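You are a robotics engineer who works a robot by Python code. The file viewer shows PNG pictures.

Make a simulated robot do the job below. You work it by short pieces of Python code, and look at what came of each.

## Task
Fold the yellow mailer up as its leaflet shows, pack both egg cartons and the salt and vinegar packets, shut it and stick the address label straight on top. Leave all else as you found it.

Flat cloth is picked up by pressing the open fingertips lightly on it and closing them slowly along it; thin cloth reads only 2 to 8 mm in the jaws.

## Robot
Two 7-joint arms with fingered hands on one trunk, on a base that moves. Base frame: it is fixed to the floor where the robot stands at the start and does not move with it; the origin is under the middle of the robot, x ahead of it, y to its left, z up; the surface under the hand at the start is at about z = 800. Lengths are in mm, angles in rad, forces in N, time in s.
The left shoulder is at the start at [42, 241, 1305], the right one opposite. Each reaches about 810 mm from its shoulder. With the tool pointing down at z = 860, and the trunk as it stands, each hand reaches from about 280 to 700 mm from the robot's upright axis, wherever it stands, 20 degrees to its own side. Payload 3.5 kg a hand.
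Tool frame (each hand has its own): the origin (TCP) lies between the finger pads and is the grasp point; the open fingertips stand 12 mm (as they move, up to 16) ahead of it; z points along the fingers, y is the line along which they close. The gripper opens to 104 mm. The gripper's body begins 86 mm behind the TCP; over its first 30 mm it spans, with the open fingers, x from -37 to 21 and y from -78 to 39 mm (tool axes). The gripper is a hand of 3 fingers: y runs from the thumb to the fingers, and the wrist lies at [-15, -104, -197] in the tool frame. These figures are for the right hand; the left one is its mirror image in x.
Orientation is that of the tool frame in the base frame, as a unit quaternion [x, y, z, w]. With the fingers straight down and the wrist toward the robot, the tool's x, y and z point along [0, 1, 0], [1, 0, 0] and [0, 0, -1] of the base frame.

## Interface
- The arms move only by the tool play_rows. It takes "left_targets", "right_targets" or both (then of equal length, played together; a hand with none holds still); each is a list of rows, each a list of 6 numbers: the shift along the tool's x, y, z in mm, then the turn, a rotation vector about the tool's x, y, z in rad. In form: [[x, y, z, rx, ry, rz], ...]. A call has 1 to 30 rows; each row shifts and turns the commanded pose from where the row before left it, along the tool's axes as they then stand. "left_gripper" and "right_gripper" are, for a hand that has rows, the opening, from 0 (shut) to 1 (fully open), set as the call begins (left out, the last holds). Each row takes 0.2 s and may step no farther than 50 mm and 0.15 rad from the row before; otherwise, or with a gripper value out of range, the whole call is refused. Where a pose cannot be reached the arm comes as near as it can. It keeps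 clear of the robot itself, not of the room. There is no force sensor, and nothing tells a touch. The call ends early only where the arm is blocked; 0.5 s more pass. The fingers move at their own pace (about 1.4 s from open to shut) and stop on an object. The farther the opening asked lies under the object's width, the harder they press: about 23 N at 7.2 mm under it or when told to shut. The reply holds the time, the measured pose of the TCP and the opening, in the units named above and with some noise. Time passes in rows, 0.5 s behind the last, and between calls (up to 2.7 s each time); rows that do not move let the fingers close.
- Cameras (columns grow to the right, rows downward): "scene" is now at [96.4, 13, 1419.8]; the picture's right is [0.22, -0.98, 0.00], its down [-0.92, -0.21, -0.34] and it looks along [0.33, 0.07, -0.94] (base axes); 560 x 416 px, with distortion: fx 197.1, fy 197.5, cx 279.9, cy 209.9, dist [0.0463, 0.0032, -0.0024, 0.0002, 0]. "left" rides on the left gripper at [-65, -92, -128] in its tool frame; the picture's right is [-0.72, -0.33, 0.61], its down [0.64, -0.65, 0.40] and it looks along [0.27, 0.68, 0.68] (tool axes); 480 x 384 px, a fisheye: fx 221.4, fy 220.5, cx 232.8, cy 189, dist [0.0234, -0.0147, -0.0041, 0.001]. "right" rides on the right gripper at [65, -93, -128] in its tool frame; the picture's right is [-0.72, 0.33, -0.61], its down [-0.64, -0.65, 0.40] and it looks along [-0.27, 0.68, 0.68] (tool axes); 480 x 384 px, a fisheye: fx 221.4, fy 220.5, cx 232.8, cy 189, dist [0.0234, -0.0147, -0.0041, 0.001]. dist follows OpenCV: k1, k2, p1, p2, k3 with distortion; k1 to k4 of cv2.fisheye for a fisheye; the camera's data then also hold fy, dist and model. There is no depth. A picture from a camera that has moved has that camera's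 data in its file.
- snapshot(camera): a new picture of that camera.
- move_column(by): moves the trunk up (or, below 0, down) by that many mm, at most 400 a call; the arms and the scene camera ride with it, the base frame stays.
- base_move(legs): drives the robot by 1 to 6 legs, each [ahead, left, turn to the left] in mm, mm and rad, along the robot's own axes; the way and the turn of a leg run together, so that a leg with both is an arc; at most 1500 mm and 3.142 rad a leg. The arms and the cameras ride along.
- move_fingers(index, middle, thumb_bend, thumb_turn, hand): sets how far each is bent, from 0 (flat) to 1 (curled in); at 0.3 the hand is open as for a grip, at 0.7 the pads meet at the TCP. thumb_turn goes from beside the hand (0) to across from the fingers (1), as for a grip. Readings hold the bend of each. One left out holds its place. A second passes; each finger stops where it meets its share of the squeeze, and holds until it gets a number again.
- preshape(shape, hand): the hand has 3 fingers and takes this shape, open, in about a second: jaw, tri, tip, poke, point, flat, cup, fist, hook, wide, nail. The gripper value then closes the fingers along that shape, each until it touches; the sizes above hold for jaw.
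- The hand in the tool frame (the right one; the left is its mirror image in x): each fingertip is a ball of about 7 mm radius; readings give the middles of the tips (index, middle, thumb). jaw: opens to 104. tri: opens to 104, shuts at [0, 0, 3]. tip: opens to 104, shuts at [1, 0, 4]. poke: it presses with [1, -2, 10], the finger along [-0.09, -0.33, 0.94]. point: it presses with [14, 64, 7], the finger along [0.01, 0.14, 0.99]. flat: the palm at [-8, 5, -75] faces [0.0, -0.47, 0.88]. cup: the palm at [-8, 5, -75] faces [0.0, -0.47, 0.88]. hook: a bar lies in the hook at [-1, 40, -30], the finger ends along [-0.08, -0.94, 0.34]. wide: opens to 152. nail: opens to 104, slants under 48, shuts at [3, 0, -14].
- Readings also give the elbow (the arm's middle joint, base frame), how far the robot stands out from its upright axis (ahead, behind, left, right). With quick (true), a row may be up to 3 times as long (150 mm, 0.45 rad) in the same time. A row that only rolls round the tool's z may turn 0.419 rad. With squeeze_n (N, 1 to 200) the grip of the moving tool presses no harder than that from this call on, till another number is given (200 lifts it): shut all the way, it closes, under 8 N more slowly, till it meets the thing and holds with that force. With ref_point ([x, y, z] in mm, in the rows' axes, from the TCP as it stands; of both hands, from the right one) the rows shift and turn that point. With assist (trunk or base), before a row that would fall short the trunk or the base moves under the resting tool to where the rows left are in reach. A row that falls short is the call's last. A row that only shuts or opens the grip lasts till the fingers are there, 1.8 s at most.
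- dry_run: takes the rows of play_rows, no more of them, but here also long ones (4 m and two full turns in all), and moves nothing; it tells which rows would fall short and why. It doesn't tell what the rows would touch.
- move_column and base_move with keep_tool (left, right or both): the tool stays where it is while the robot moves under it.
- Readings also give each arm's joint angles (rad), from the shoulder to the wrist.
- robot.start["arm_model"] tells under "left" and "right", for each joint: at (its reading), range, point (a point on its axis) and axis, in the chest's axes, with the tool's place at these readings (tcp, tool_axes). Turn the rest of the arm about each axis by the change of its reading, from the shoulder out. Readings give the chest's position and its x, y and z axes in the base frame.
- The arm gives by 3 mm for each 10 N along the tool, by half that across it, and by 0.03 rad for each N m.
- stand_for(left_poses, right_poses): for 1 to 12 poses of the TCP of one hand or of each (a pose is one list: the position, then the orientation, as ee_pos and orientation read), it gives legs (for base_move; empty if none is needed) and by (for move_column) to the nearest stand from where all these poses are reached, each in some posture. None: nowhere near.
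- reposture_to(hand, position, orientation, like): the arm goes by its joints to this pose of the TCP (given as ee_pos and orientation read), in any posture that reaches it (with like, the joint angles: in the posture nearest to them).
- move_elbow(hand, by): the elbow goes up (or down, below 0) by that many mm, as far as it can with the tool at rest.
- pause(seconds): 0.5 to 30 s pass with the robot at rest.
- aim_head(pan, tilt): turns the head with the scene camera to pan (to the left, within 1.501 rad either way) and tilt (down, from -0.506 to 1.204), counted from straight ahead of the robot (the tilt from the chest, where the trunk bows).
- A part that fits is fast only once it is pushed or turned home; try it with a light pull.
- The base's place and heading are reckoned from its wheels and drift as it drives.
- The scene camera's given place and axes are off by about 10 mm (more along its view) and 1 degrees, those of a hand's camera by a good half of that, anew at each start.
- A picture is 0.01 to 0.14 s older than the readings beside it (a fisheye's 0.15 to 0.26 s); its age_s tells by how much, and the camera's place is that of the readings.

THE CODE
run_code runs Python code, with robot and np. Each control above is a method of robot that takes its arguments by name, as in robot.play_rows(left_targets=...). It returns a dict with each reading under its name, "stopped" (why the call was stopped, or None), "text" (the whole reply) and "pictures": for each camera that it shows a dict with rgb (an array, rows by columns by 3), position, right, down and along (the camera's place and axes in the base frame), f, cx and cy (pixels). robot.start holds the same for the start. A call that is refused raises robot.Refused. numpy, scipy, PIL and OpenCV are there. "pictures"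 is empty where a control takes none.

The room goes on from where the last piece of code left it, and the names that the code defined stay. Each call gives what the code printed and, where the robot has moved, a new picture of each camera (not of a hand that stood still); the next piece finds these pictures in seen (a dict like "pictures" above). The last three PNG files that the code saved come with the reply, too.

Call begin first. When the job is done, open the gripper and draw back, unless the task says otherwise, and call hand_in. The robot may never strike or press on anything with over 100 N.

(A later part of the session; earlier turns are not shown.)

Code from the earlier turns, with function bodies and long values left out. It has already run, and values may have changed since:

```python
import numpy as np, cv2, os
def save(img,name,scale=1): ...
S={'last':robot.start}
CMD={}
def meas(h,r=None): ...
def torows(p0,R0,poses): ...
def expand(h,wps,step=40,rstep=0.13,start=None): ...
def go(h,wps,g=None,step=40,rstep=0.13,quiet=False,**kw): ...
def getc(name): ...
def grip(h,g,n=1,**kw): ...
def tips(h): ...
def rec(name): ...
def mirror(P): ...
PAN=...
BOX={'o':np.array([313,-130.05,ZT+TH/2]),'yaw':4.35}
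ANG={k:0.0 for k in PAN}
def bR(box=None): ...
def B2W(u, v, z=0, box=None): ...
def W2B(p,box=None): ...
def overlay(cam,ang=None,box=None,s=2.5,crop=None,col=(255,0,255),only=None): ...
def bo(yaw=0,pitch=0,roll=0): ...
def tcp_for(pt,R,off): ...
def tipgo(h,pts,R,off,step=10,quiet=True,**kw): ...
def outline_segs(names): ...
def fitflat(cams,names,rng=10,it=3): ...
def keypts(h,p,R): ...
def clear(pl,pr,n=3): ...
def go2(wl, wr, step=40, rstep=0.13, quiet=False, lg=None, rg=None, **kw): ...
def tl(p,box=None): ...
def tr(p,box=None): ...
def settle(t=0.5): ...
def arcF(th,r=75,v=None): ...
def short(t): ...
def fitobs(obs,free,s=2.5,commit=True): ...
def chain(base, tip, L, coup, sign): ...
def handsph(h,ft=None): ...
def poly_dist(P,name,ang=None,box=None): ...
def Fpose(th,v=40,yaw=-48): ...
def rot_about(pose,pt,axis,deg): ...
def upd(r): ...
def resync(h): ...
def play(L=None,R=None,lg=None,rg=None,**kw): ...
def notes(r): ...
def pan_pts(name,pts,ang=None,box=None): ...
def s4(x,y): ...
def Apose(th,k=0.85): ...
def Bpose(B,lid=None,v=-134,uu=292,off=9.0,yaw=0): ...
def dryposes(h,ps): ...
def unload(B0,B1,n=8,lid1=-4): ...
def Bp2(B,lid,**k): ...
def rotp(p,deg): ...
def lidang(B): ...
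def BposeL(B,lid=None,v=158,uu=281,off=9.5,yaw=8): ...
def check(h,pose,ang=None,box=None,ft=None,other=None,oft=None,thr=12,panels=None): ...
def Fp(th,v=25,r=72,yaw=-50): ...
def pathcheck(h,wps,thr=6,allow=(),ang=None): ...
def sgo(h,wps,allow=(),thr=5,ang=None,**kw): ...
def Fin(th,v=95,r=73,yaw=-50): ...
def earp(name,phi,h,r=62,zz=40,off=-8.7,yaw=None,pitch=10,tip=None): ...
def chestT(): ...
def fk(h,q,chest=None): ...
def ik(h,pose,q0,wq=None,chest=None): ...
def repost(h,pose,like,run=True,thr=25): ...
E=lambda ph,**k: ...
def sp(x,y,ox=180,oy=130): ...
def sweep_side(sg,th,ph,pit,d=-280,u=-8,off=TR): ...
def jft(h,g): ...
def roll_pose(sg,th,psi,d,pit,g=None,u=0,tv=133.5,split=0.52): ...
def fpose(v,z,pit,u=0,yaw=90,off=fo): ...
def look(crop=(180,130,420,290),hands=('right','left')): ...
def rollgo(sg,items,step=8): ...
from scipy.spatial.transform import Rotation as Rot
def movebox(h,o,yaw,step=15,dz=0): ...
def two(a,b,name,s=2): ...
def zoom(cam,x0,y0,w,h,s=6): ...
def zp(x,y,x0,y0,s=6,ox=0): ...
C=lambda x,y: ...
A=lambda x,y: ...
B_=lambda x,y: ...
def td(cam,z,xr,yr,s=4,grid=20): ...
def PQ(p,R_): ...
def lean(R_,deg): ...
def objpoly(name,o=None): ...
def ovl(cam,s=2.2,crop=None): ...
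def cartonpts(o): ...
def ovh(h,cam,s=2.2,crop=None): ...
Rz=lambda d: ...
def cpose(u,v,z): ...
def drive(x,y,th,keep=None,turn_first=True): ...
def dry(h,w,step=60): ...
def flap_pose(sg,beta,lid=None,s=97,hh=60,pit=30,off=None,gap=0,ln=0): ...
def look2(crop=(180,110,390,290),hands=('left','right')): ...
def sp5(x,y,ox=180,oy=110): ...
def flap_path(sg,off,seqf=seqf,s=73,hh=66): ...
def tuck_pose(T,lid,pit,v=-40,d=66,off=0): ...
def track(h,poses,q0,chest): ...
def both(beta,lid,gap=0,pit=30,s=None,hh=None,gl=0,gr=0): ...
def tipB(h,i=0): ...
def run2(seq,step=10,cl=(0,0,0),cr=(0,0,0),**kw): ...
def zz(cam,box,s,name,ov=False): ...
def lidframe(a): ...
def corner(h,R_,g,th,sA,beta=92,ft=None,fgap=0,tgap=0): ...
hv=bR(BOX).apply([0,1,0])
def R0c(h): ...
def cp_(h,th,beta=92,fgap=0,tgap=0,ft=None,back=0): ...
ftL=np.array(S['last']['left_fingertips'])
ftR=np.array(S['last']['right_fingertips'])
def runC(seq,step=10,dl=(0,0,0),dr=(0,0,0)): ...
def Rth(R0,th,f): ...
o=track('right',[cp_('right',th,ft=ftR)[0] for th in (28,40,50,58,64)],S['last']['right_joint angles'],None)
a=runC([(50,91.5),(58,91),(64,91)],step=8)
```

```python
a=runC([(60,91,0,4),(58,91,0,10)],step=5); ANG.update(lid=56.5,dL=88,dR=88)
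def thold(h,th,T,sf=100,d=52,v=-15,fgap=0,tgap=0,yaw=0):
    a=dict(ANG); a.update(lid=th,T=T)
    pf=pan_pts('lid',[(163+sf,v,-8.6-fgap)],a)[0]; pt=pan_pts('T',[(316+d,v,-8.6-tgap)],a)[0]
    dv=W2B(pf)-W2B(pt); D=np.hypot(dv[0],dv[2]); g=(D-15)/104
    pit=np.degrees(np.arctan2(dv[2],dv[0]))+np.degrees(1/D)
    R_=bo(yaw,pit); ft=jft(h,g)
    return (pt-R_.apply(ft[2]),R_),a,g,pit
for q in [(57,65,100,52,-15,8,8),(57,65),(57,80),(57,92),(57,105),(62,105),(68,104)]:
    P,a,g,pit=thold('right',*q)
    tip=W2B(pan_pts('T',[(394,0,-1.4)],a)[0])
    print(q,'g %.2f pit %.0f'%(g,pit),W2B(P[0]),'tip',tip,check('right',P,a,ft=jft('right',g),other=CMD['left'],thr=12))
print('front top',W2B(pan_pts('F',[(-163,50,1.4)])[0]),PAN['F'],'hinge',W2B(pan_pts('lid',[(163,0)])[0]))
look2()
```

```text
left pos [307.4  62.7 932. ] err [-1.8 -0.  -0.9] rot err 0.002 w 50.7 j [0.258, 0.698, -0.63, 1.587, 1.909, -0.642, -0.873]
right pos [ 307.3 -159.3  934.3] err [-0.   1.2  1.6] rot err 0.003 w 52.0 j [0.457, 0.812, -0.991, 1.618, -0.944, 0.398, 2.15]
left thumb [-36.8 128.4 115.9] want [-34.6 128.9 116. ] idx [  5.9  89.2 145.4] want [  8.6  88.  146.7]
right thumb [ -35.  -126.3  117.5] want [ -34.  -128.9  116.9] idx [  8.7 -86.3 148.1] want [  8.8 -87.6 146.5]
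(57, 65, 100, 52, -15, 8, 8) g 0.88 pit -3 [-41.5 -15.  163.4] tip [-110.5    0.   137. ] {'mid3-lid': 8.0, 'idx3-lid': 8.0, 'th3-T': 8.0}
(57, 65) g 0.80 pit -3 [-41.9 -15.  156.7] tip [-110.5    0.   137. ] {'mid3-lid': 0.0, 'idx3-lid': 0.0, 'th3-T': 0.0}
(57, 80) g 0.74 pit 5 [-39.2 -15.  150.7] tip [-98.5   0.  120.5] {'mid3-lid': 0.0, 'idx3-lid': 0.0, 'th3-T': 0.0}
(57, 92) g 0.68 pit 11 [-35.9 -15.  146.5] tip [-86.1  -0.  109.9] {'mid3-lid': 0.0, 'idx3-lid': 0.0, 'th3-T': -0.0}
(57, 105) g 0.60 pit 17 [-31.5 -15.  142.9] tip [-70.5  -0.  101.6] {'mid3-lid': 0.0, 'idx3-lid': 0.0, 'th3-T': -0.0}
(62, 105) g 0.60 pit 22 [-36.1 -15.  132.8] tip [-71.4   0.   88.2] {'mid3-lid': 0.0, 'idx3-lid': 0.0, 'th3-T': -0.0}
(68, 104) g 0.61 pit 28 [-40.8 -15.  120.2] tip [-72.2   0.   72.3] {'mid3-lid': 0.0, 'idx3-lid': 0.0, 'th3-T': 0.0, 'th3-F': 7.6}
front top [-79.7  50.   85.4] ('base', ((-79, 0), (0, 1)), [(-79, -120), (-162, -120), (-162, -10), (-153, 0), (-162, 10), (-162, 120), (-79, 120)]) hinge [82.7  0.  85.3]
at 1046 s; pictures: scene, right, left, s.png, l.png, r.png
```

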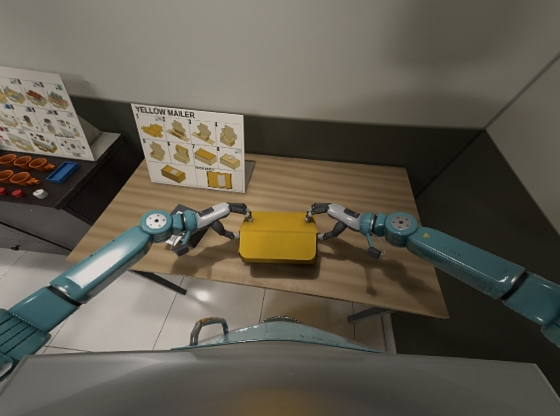

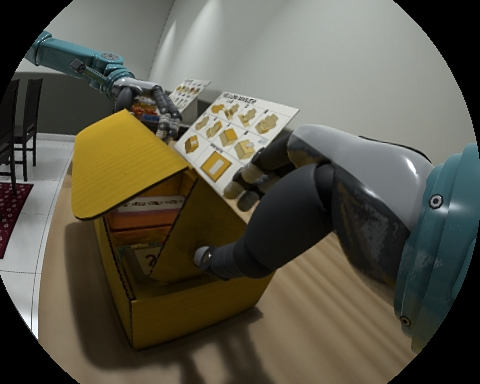

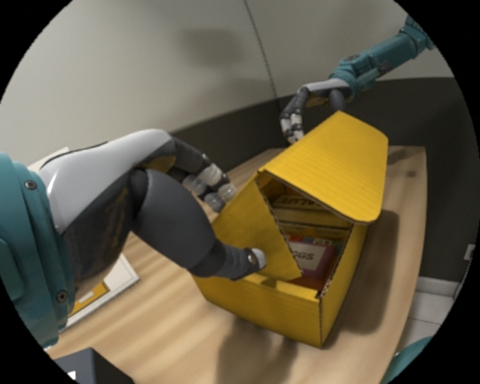

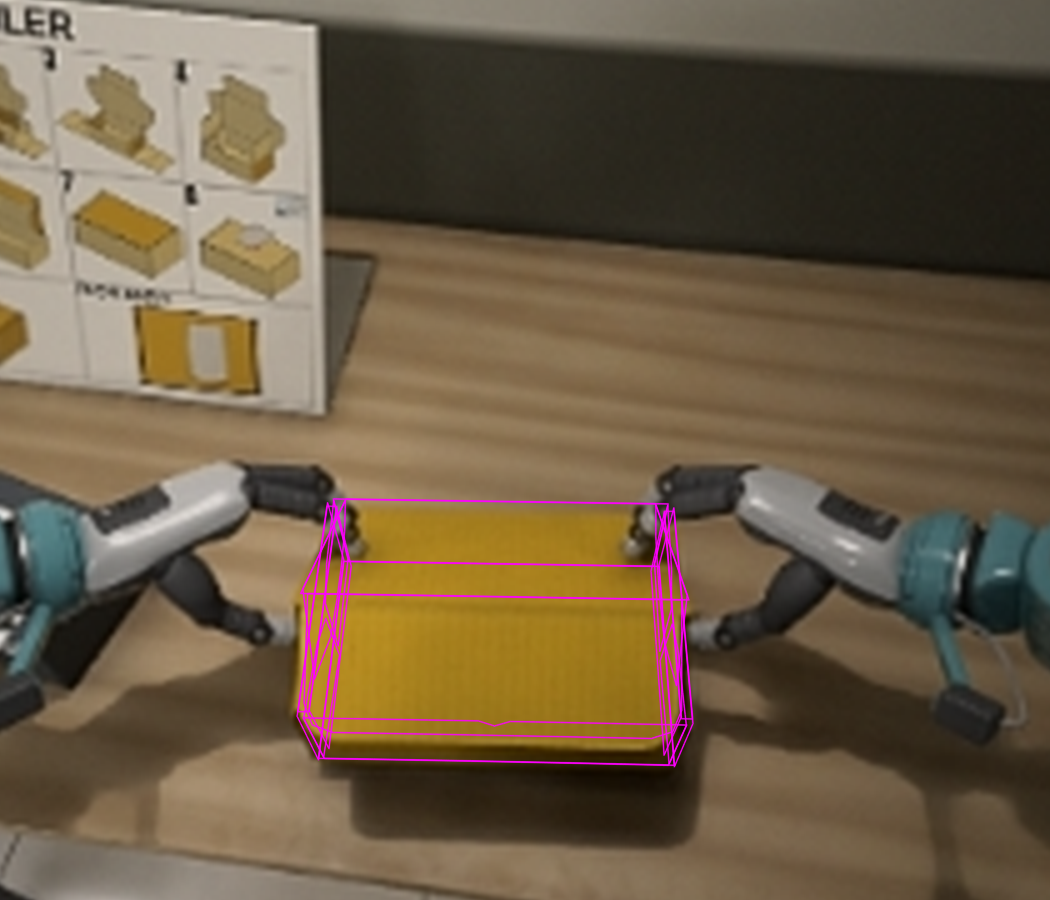

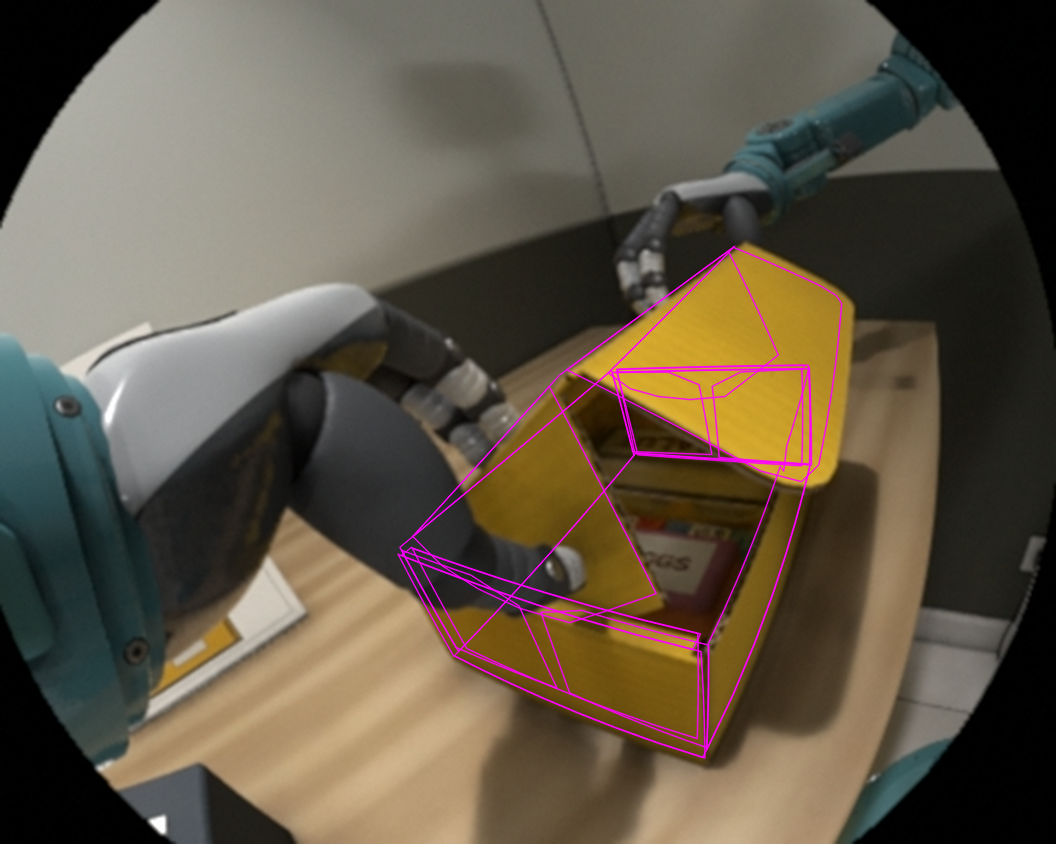

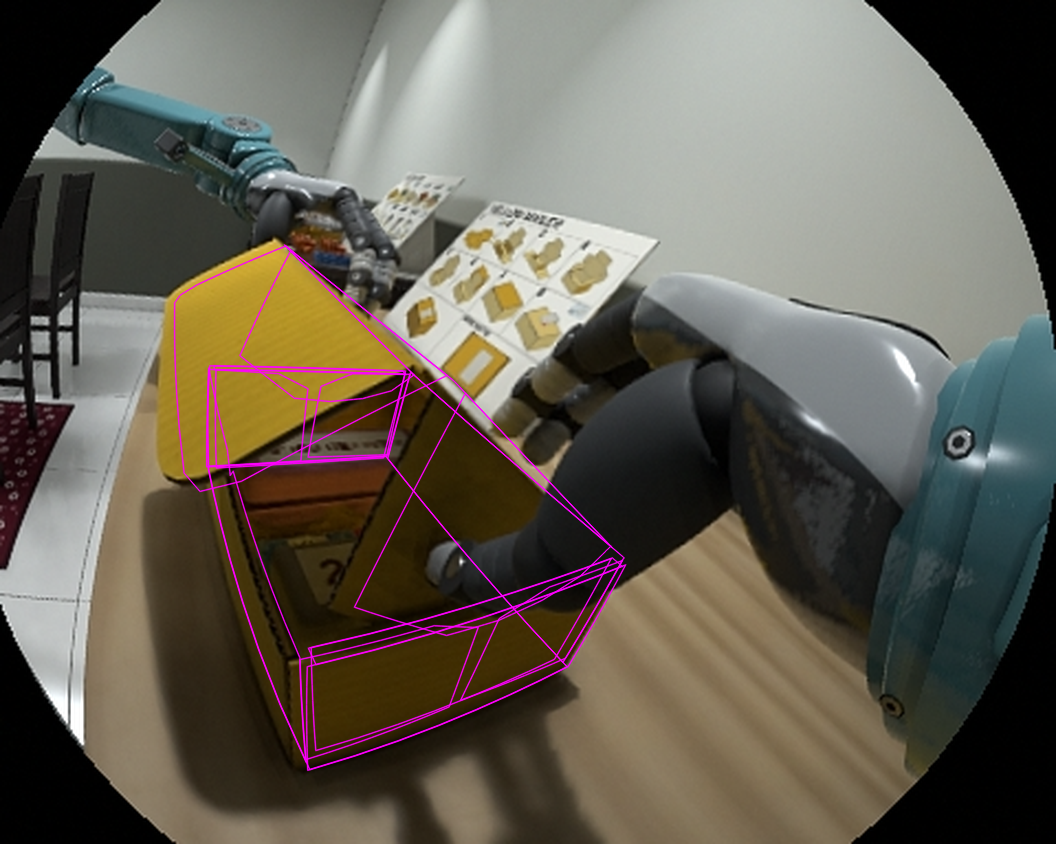

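```python
ANG.update(B=90.3,lid=55.3,T=64)
p,R_=CMD['right']
go('right',[(p+[4,-6,14],R_,10),(p+[10,-40,55],R_)])
Ph,a,g,pit=thold('right',55.3,64,100,52,-15,8,8)
wr=[(B2W(-20,-110,235),bo(25,12,12)),(Ph[0]+[0,0,55],Ph[1]),Ph]
print(pathcheck('right',wr,thr=8))
seqH=[(55,64),(55,80),(55,92),(55,105),(60,105),(66,104)]
ps=expand('right',wr+[thold('right',*q)[0] for q in seqH],step=50,rstep=0.15)
print(len(ps),robot.dry_run(right_targets=torows(*CMD['right'],ps))['text'])
look2(hands=('left',))
```

```text
right pos [ 317.8 -199.3  987.9] err [0.5 1.2 0.2] rot err 0.003 w 52.1 j [0.503, 0.955, -0.937, 1.712, -0.925, 0.464, 2.253]
{'idx3-lid': -2.7, 'th3-T': -2.4, 'mid3-lid': -2.3}
16 every row is in reach
right fingertips at the last pose, as now bent (base frame): [[303.0, -58.0, 932.0], [302.0, -75.0, 932.0], [243.0, -63.0, 901.0]]
at 1047 s; pictures: scene, right, s.png, l.png
```

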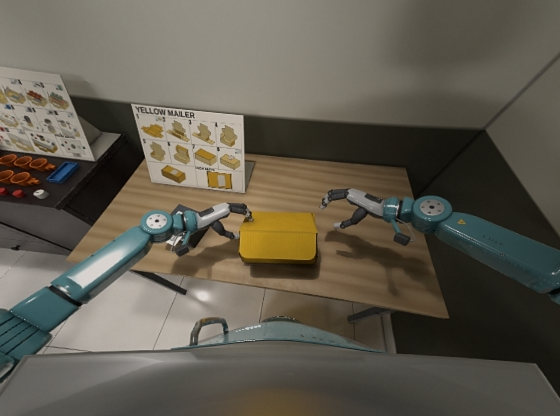

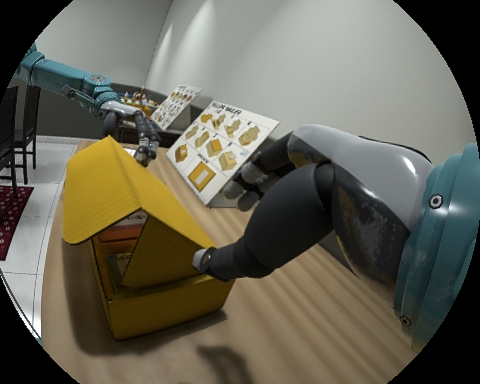

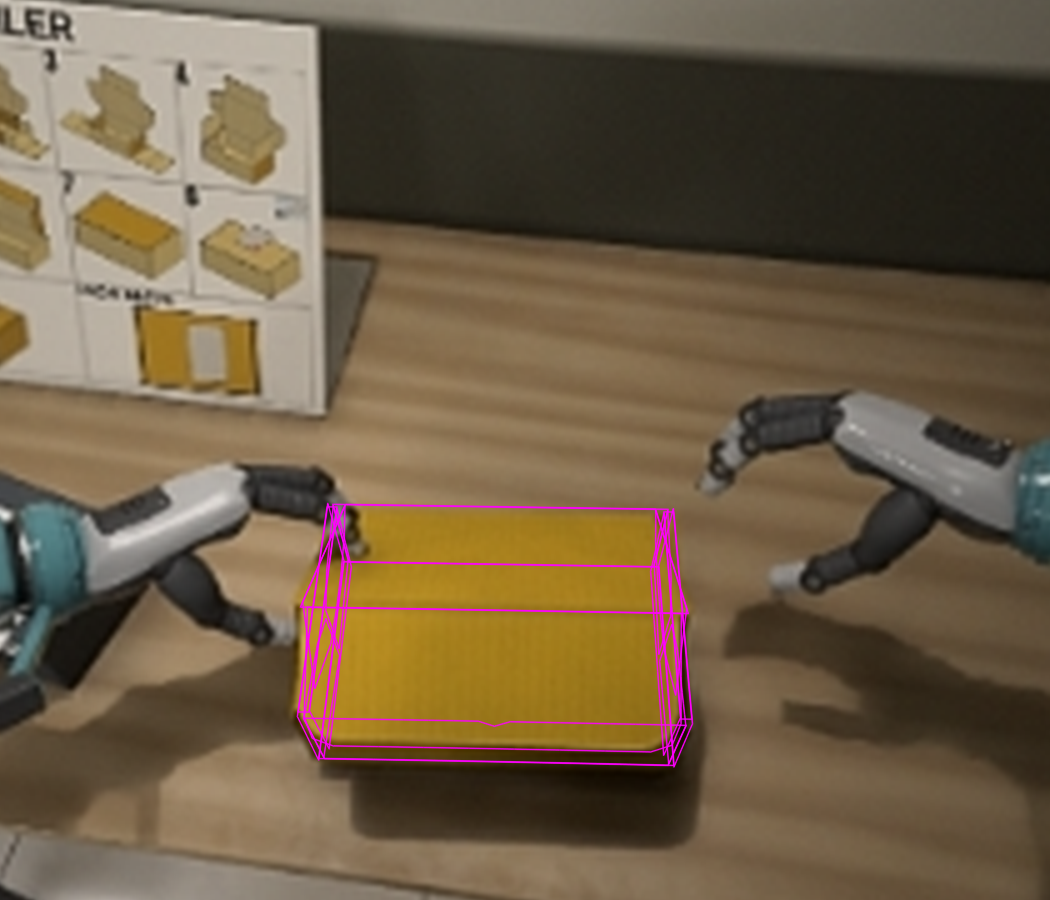

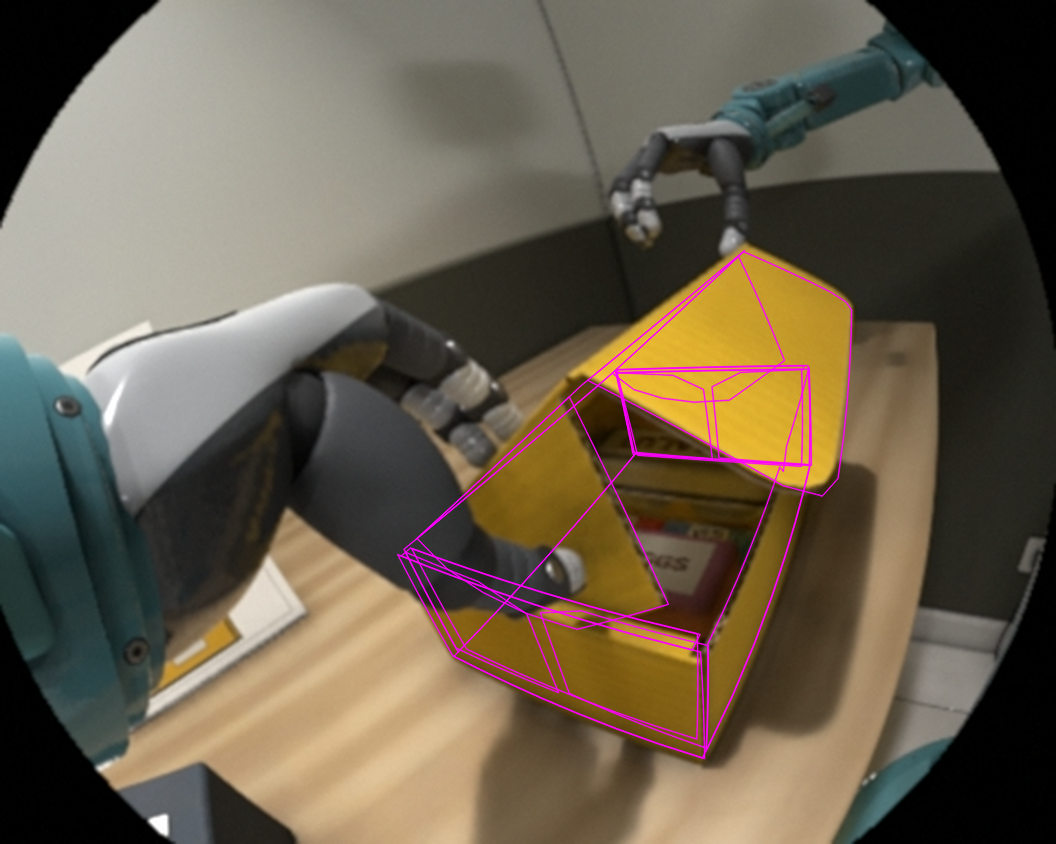

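```python
grip('right',0.9,n=3)
sgo('right',wr[:2])
print(S['last']['right_elbow'],S['last']['right_fingertips'])
look2()
```

```text
right pos [ 269.8  -63.5 1017.7] err [-1.3  0.6  1.1] rot err 0.004 w 94.9 j [1.428, 0.258, -1.831, 2.059, 0.684, -1.585, 1.909]
[219.1, -346.4, 1277.9] [[6.8, 53.5, 4.2], [-10.8, 53.5, 4.6], [-0.1, -54.8, 2.7]]
at 1052 s; pictures: scene, right, s.png, l.png, r.png
```

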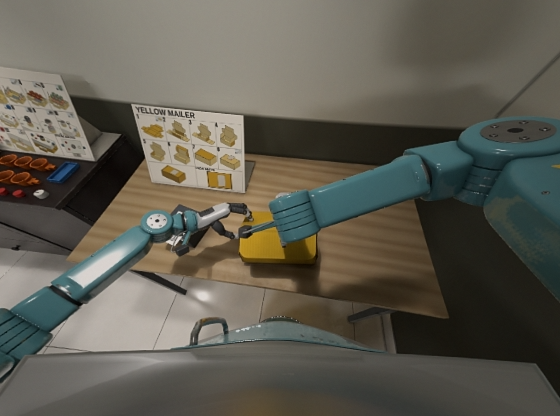

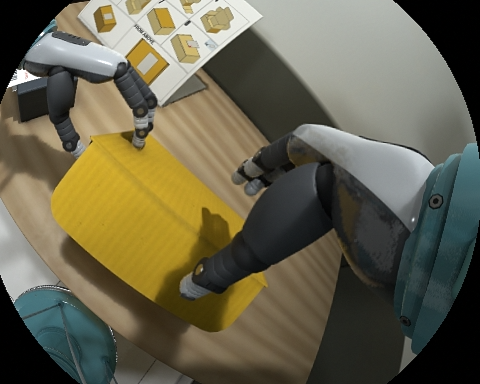

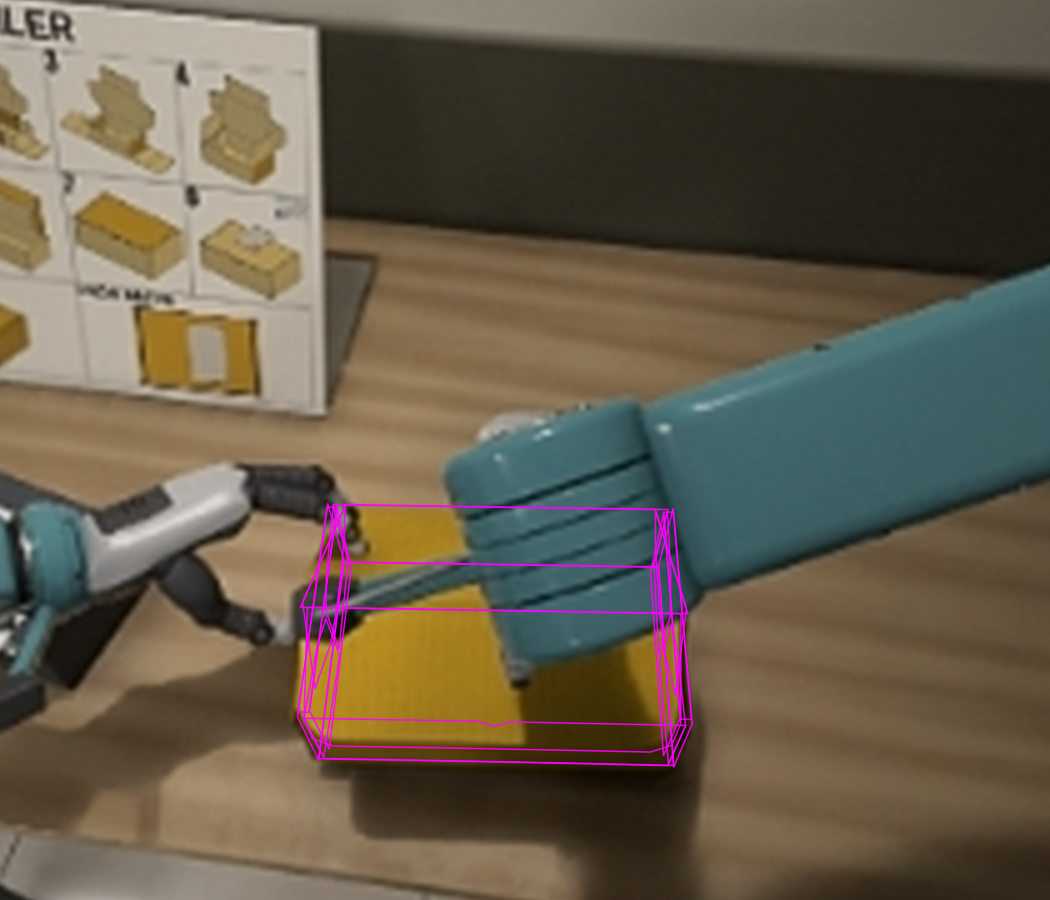

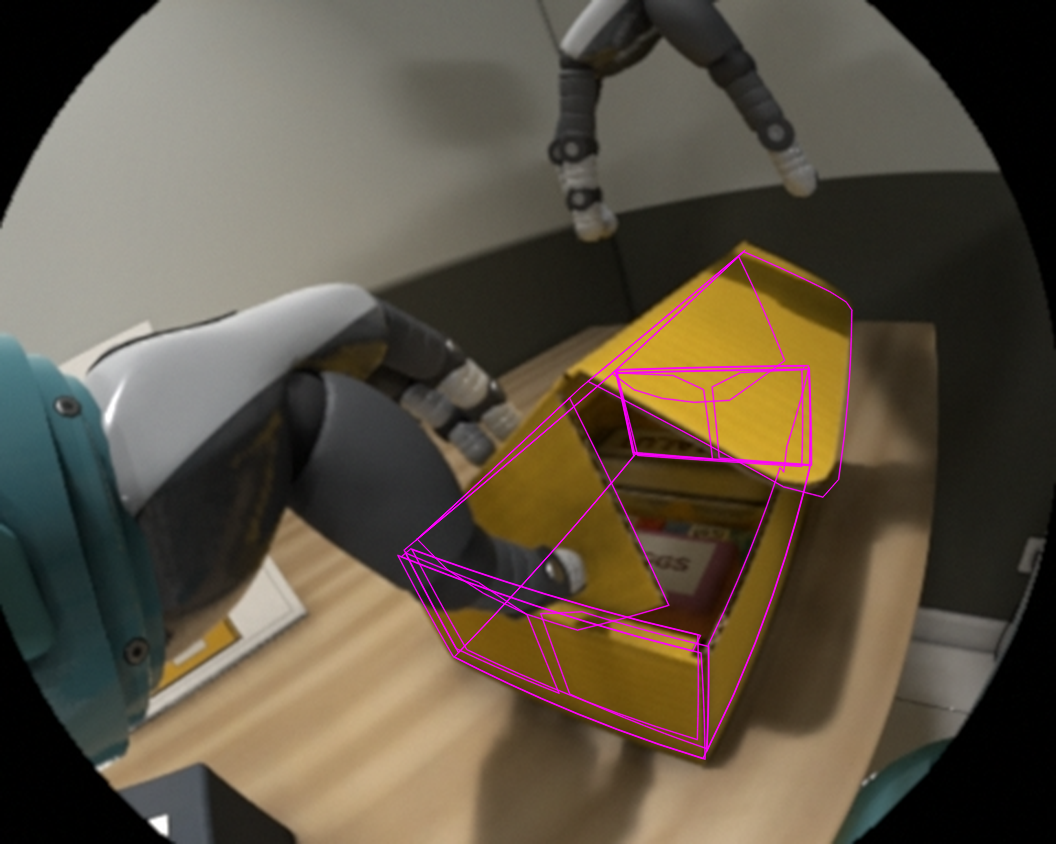

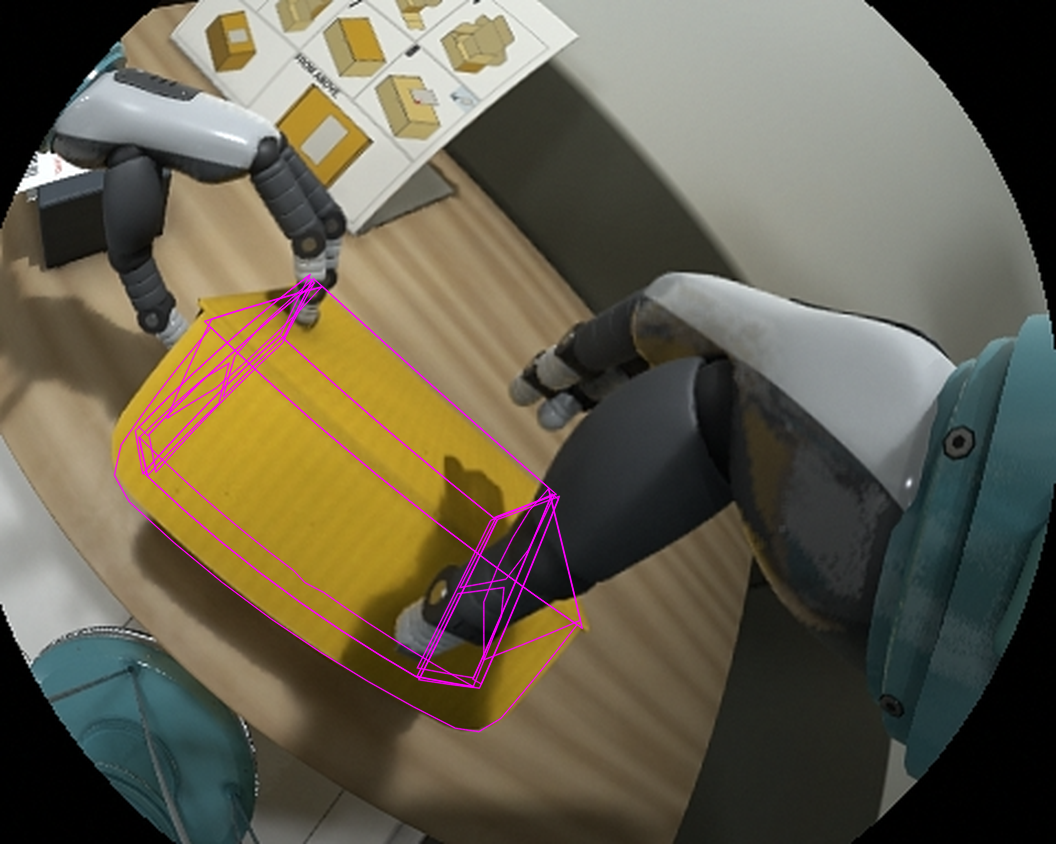

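```python
def runT(th,T,step=6,n=1,**kw):
    P,a,g,pit=thold('right',th,T,**kw)
    go('right',[P+(step,)],g=float(g),rstep=0.06)
    ft=jft('right',g)
    print('g %.2f'%g,'thumb',tipB('right',2),'want',W2B(P[0]+P[1].apply(ft[2])),'idx',tipB('right',0),'want',W2B(P[0]+P[1].apply(ft[0])))
    return a
runT(54,64,step=15,fgap=8,tgap=8)
runT(55,66); runT(55,78); a=runT(55,90); ANG.update(a)
look2()
```

```text
right pos [270.6 -63.9 964.7] err [-2.3  0.2  0.3] rot err 0.002 w 90.1 j [1.342, 0.246, -1.906, 1.957, 0.595, -1.489, 1.915]
g 0.88 thumb [-100.8  -14.8  165.8] want [-99.3 -15.  164.6] idx [  4.   -8.8 157.8] want [  7.   -9.  157.2]
right pos [269.  -64.6 957.8] err [-2.5 -0.5  3.2] rot err 0.006 w 80.9 j [1.319, 0.237, -1.932, 1.96, 0.531, -1.504, 1.948]
g 0.79 thumb [-93.8 -16.5 155. ] want [-96.1 -15.  152.8] idx [ -3.2  -9.2 151.9] want [  1.2  -9.  149.4]
right pos [270.1 -64.2 951.5] err [-3.6 -0.   1.7] rot err 0.007 w 73.2 j [1.304, 0.211, -1.997, 1.967, 0.405, -1.55, 2.025]
g 0.74 thumb [-89.9 -15.4 145.5] want [-91.  -15.  143.1] idx [ -4.9  -9.3 150.9] want [  1.2  -9.  149.4]
right pos [274.  -63.2 947.8] err [-2.8  1.   2.2] rot err 0.005 w 66.2 j [1.274, 0.18, -2.047, 1.958, 0.281, -1.616, 2.075]
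g 0.69 thumb [-82.4 -14.2 137.7] want [-83.9 -15.  134.6] idx [ -5.   -7.5 151.2] want [  1.2  -9.  149.4]
at 1056 s; pictures: scene, right, s.png, l.png, r.png
```

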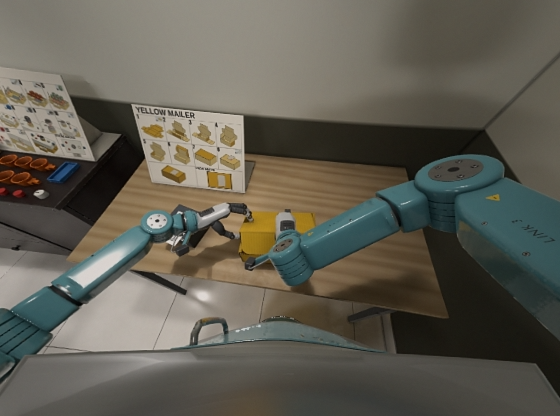

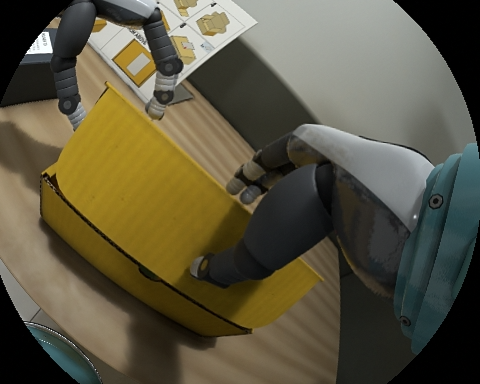

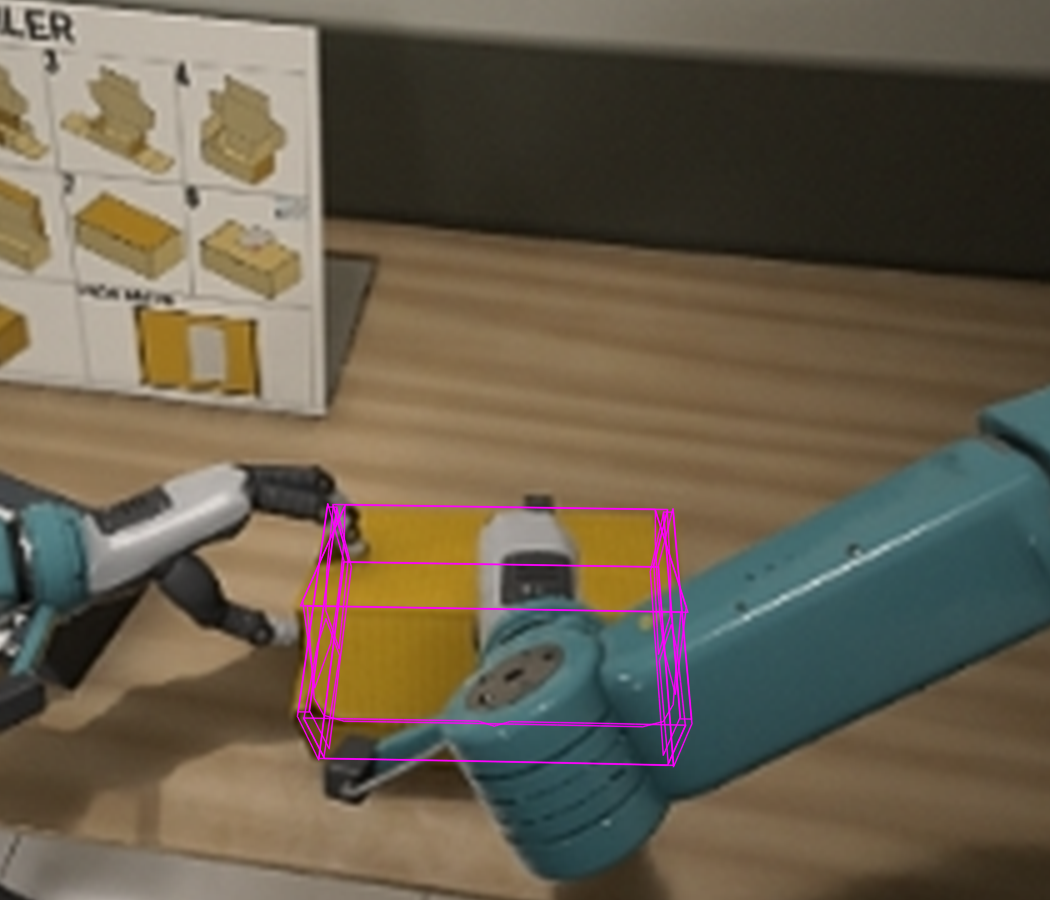

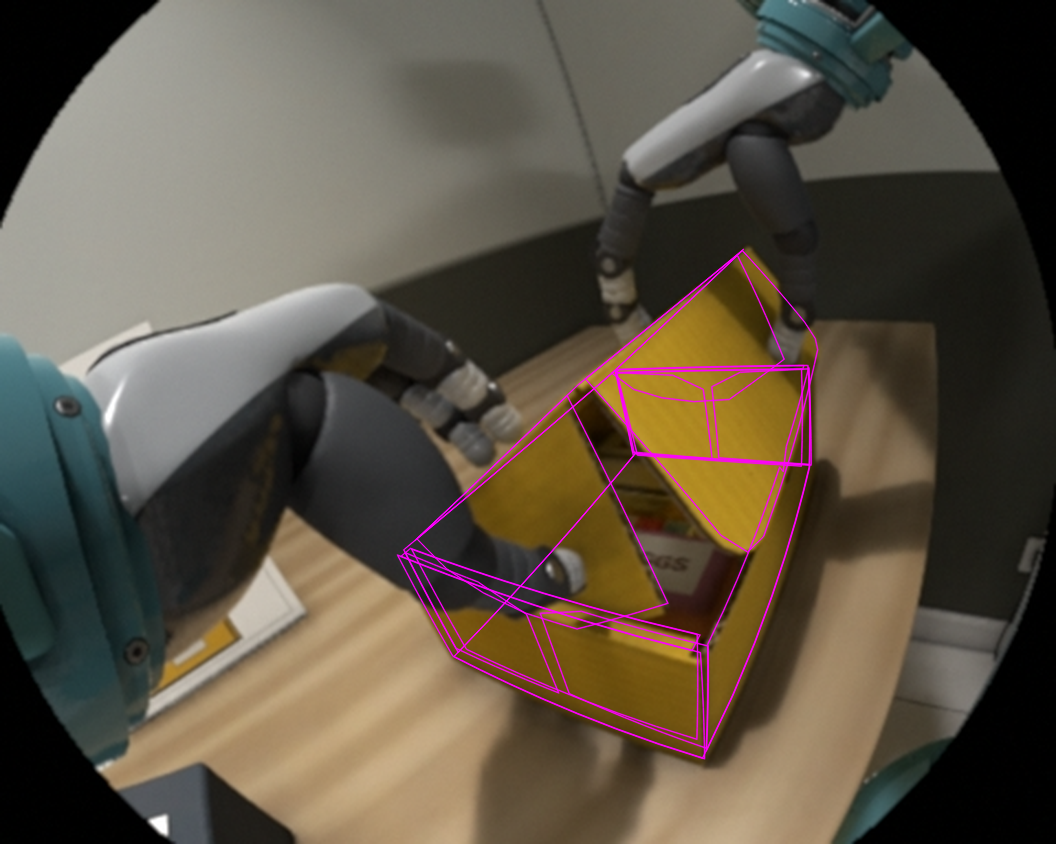

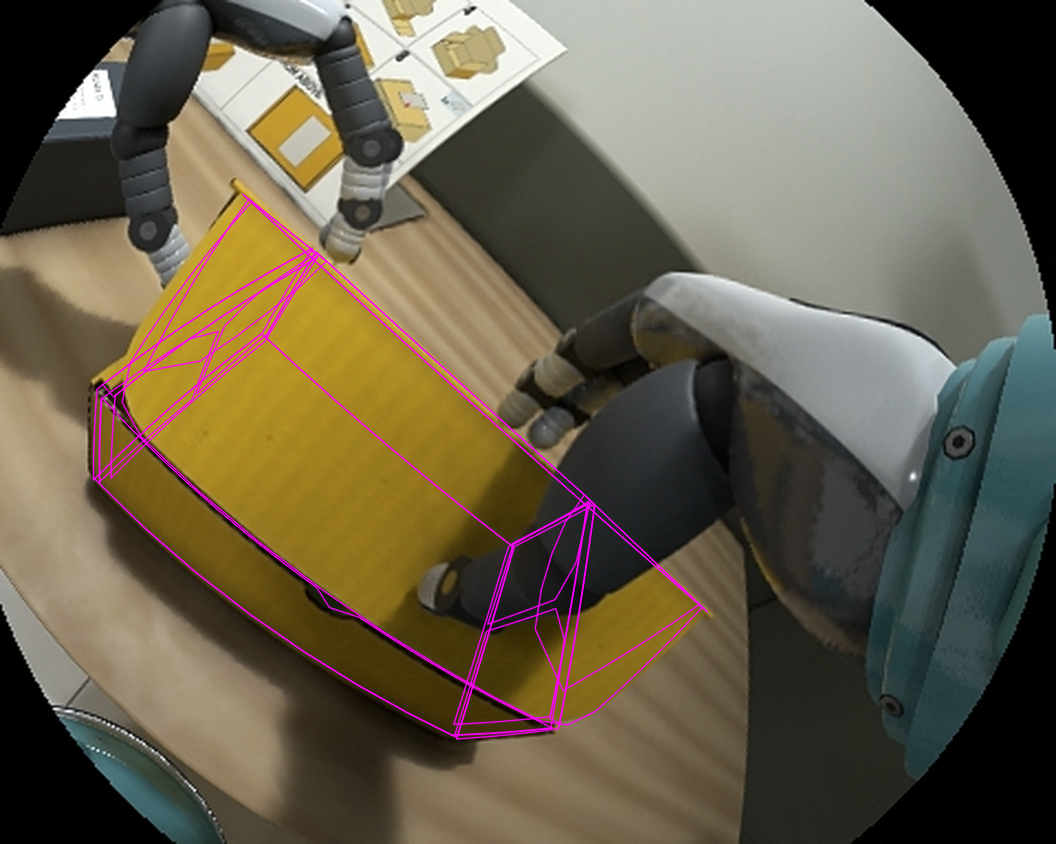

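```python
runT(55,97); a=runT(55,103); ANG.update(a); ANG['T']=105
look2()
```

```text
right pos [275.5 -62.2 945.3] err [-3.6  2.   1.9] rot err 0.005 w 68.3 j [1.225, 0.183, -2.042, 1.955, 0.183, -1.658, 2.065]
g 0.65 thumb [-83.7 -14.2 132.3] want [-79.  -15.  130.5] idx [ -3.1  -6.9 150.7] want [  1.2  -9.  149.4]
right pos [279.2 -62.8 943.1] err [-2.   1.4  1.2] rot err 0.004 w 62.7 j [1.196, 0.18, -2.058, 1.943, 0.105, -1.688, 2.07]
g 0.61 thumb [-76.8 -13.3 128.2] want [-74.4 -15.  127.4] idx [ -2.4  -7.4 150.2] want [  1.2  -9.  149.4]
at 1058 s; pictures: scene, right, s.png, l.png, r.png
```

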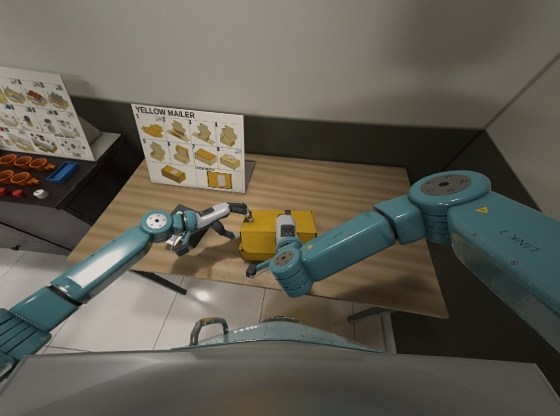

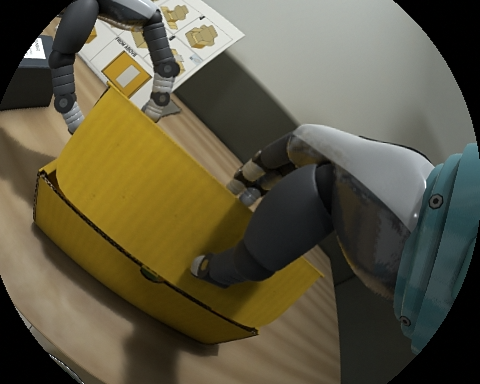

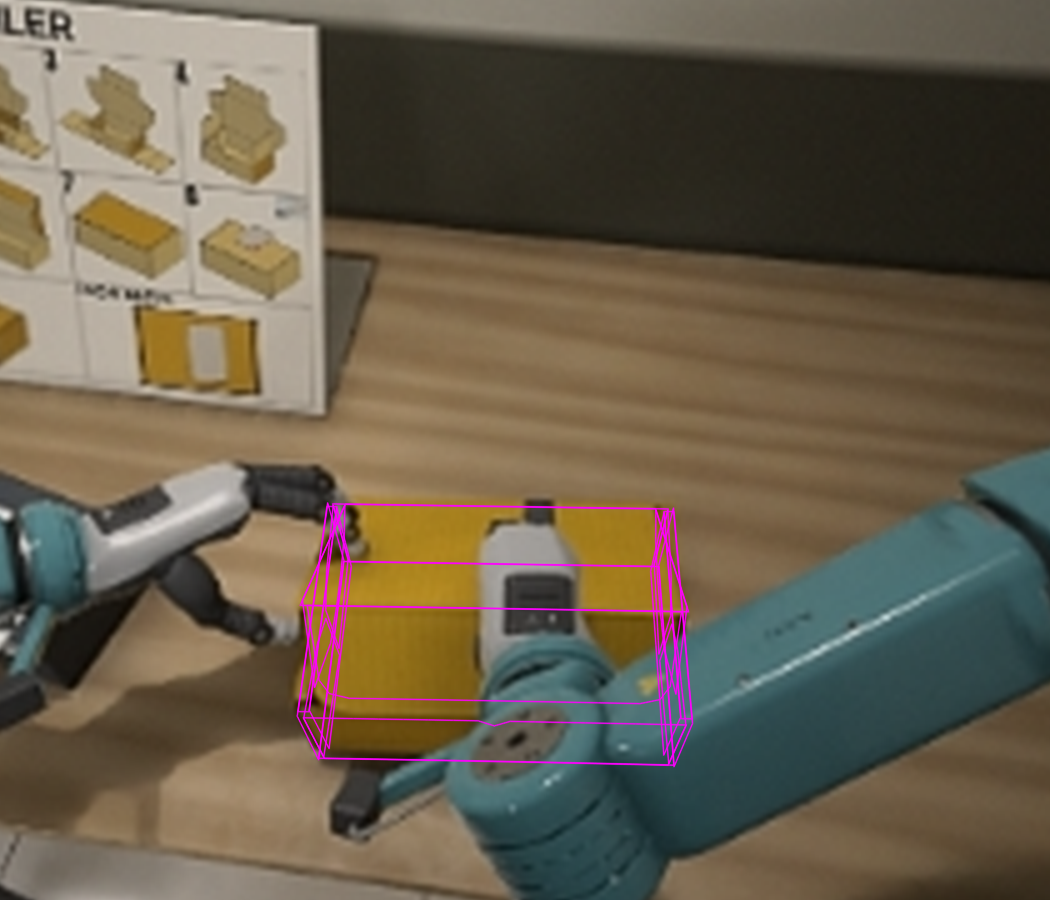

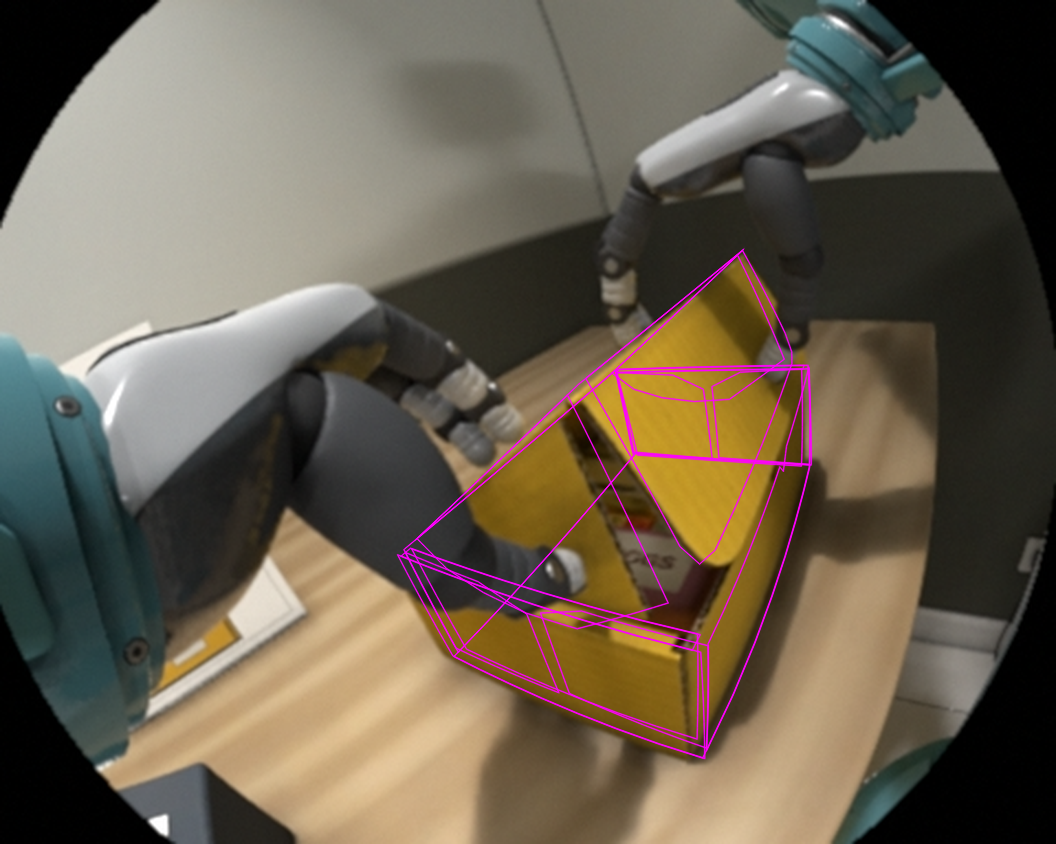

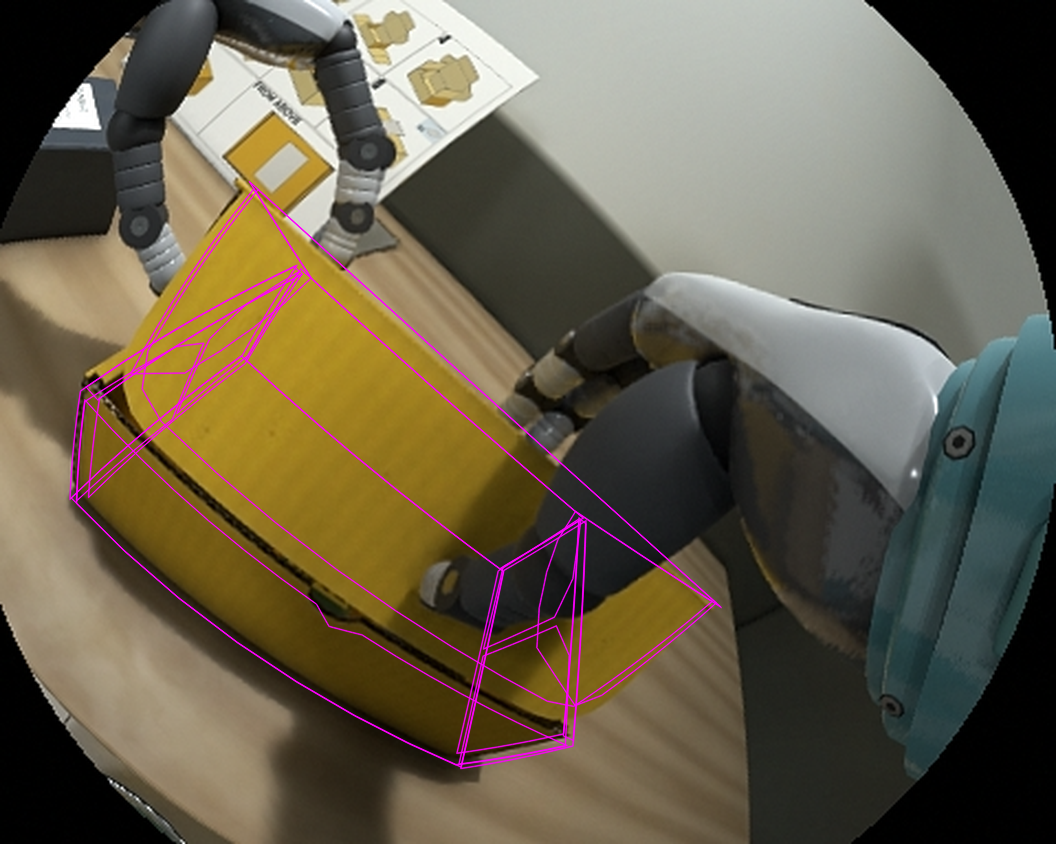

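```python
BOX['o']=BOX['o']+[5,1,0]; ANG.update(lid=56.5,T=97,B=90)
save(overlay(getc('left'),ANG,s=4,crop=(180,100,400,360)),'l.png',1); save(overlay(getc('right'),ANG,s=3.3,crop=(20,70,340,360)),'r.png',1)
print(tipB('right',2),tipB('right',0),tipB('right',1),W2B(pan_pts('T',[(394,0,-1.4)])[0]))
O,E=lidframe(ANG)
for i in range(3):
    p,R_=meas('right'); print((p+R_.apply(S['last']['right_fingertips'][i])-O)@E.T)
```

```text
[-81.8 -14.3 128.2] [ -7.4  -8.4 150.2] [ -5.5 -25.2 150.7] [-84.6   0.  100.7]
[107.8  -8.4  -6.3]
[106.5 -25.2  -7.8]
[157.8 -14.3  53.1]
at 1058 s; pictures: l.png, r.png
```

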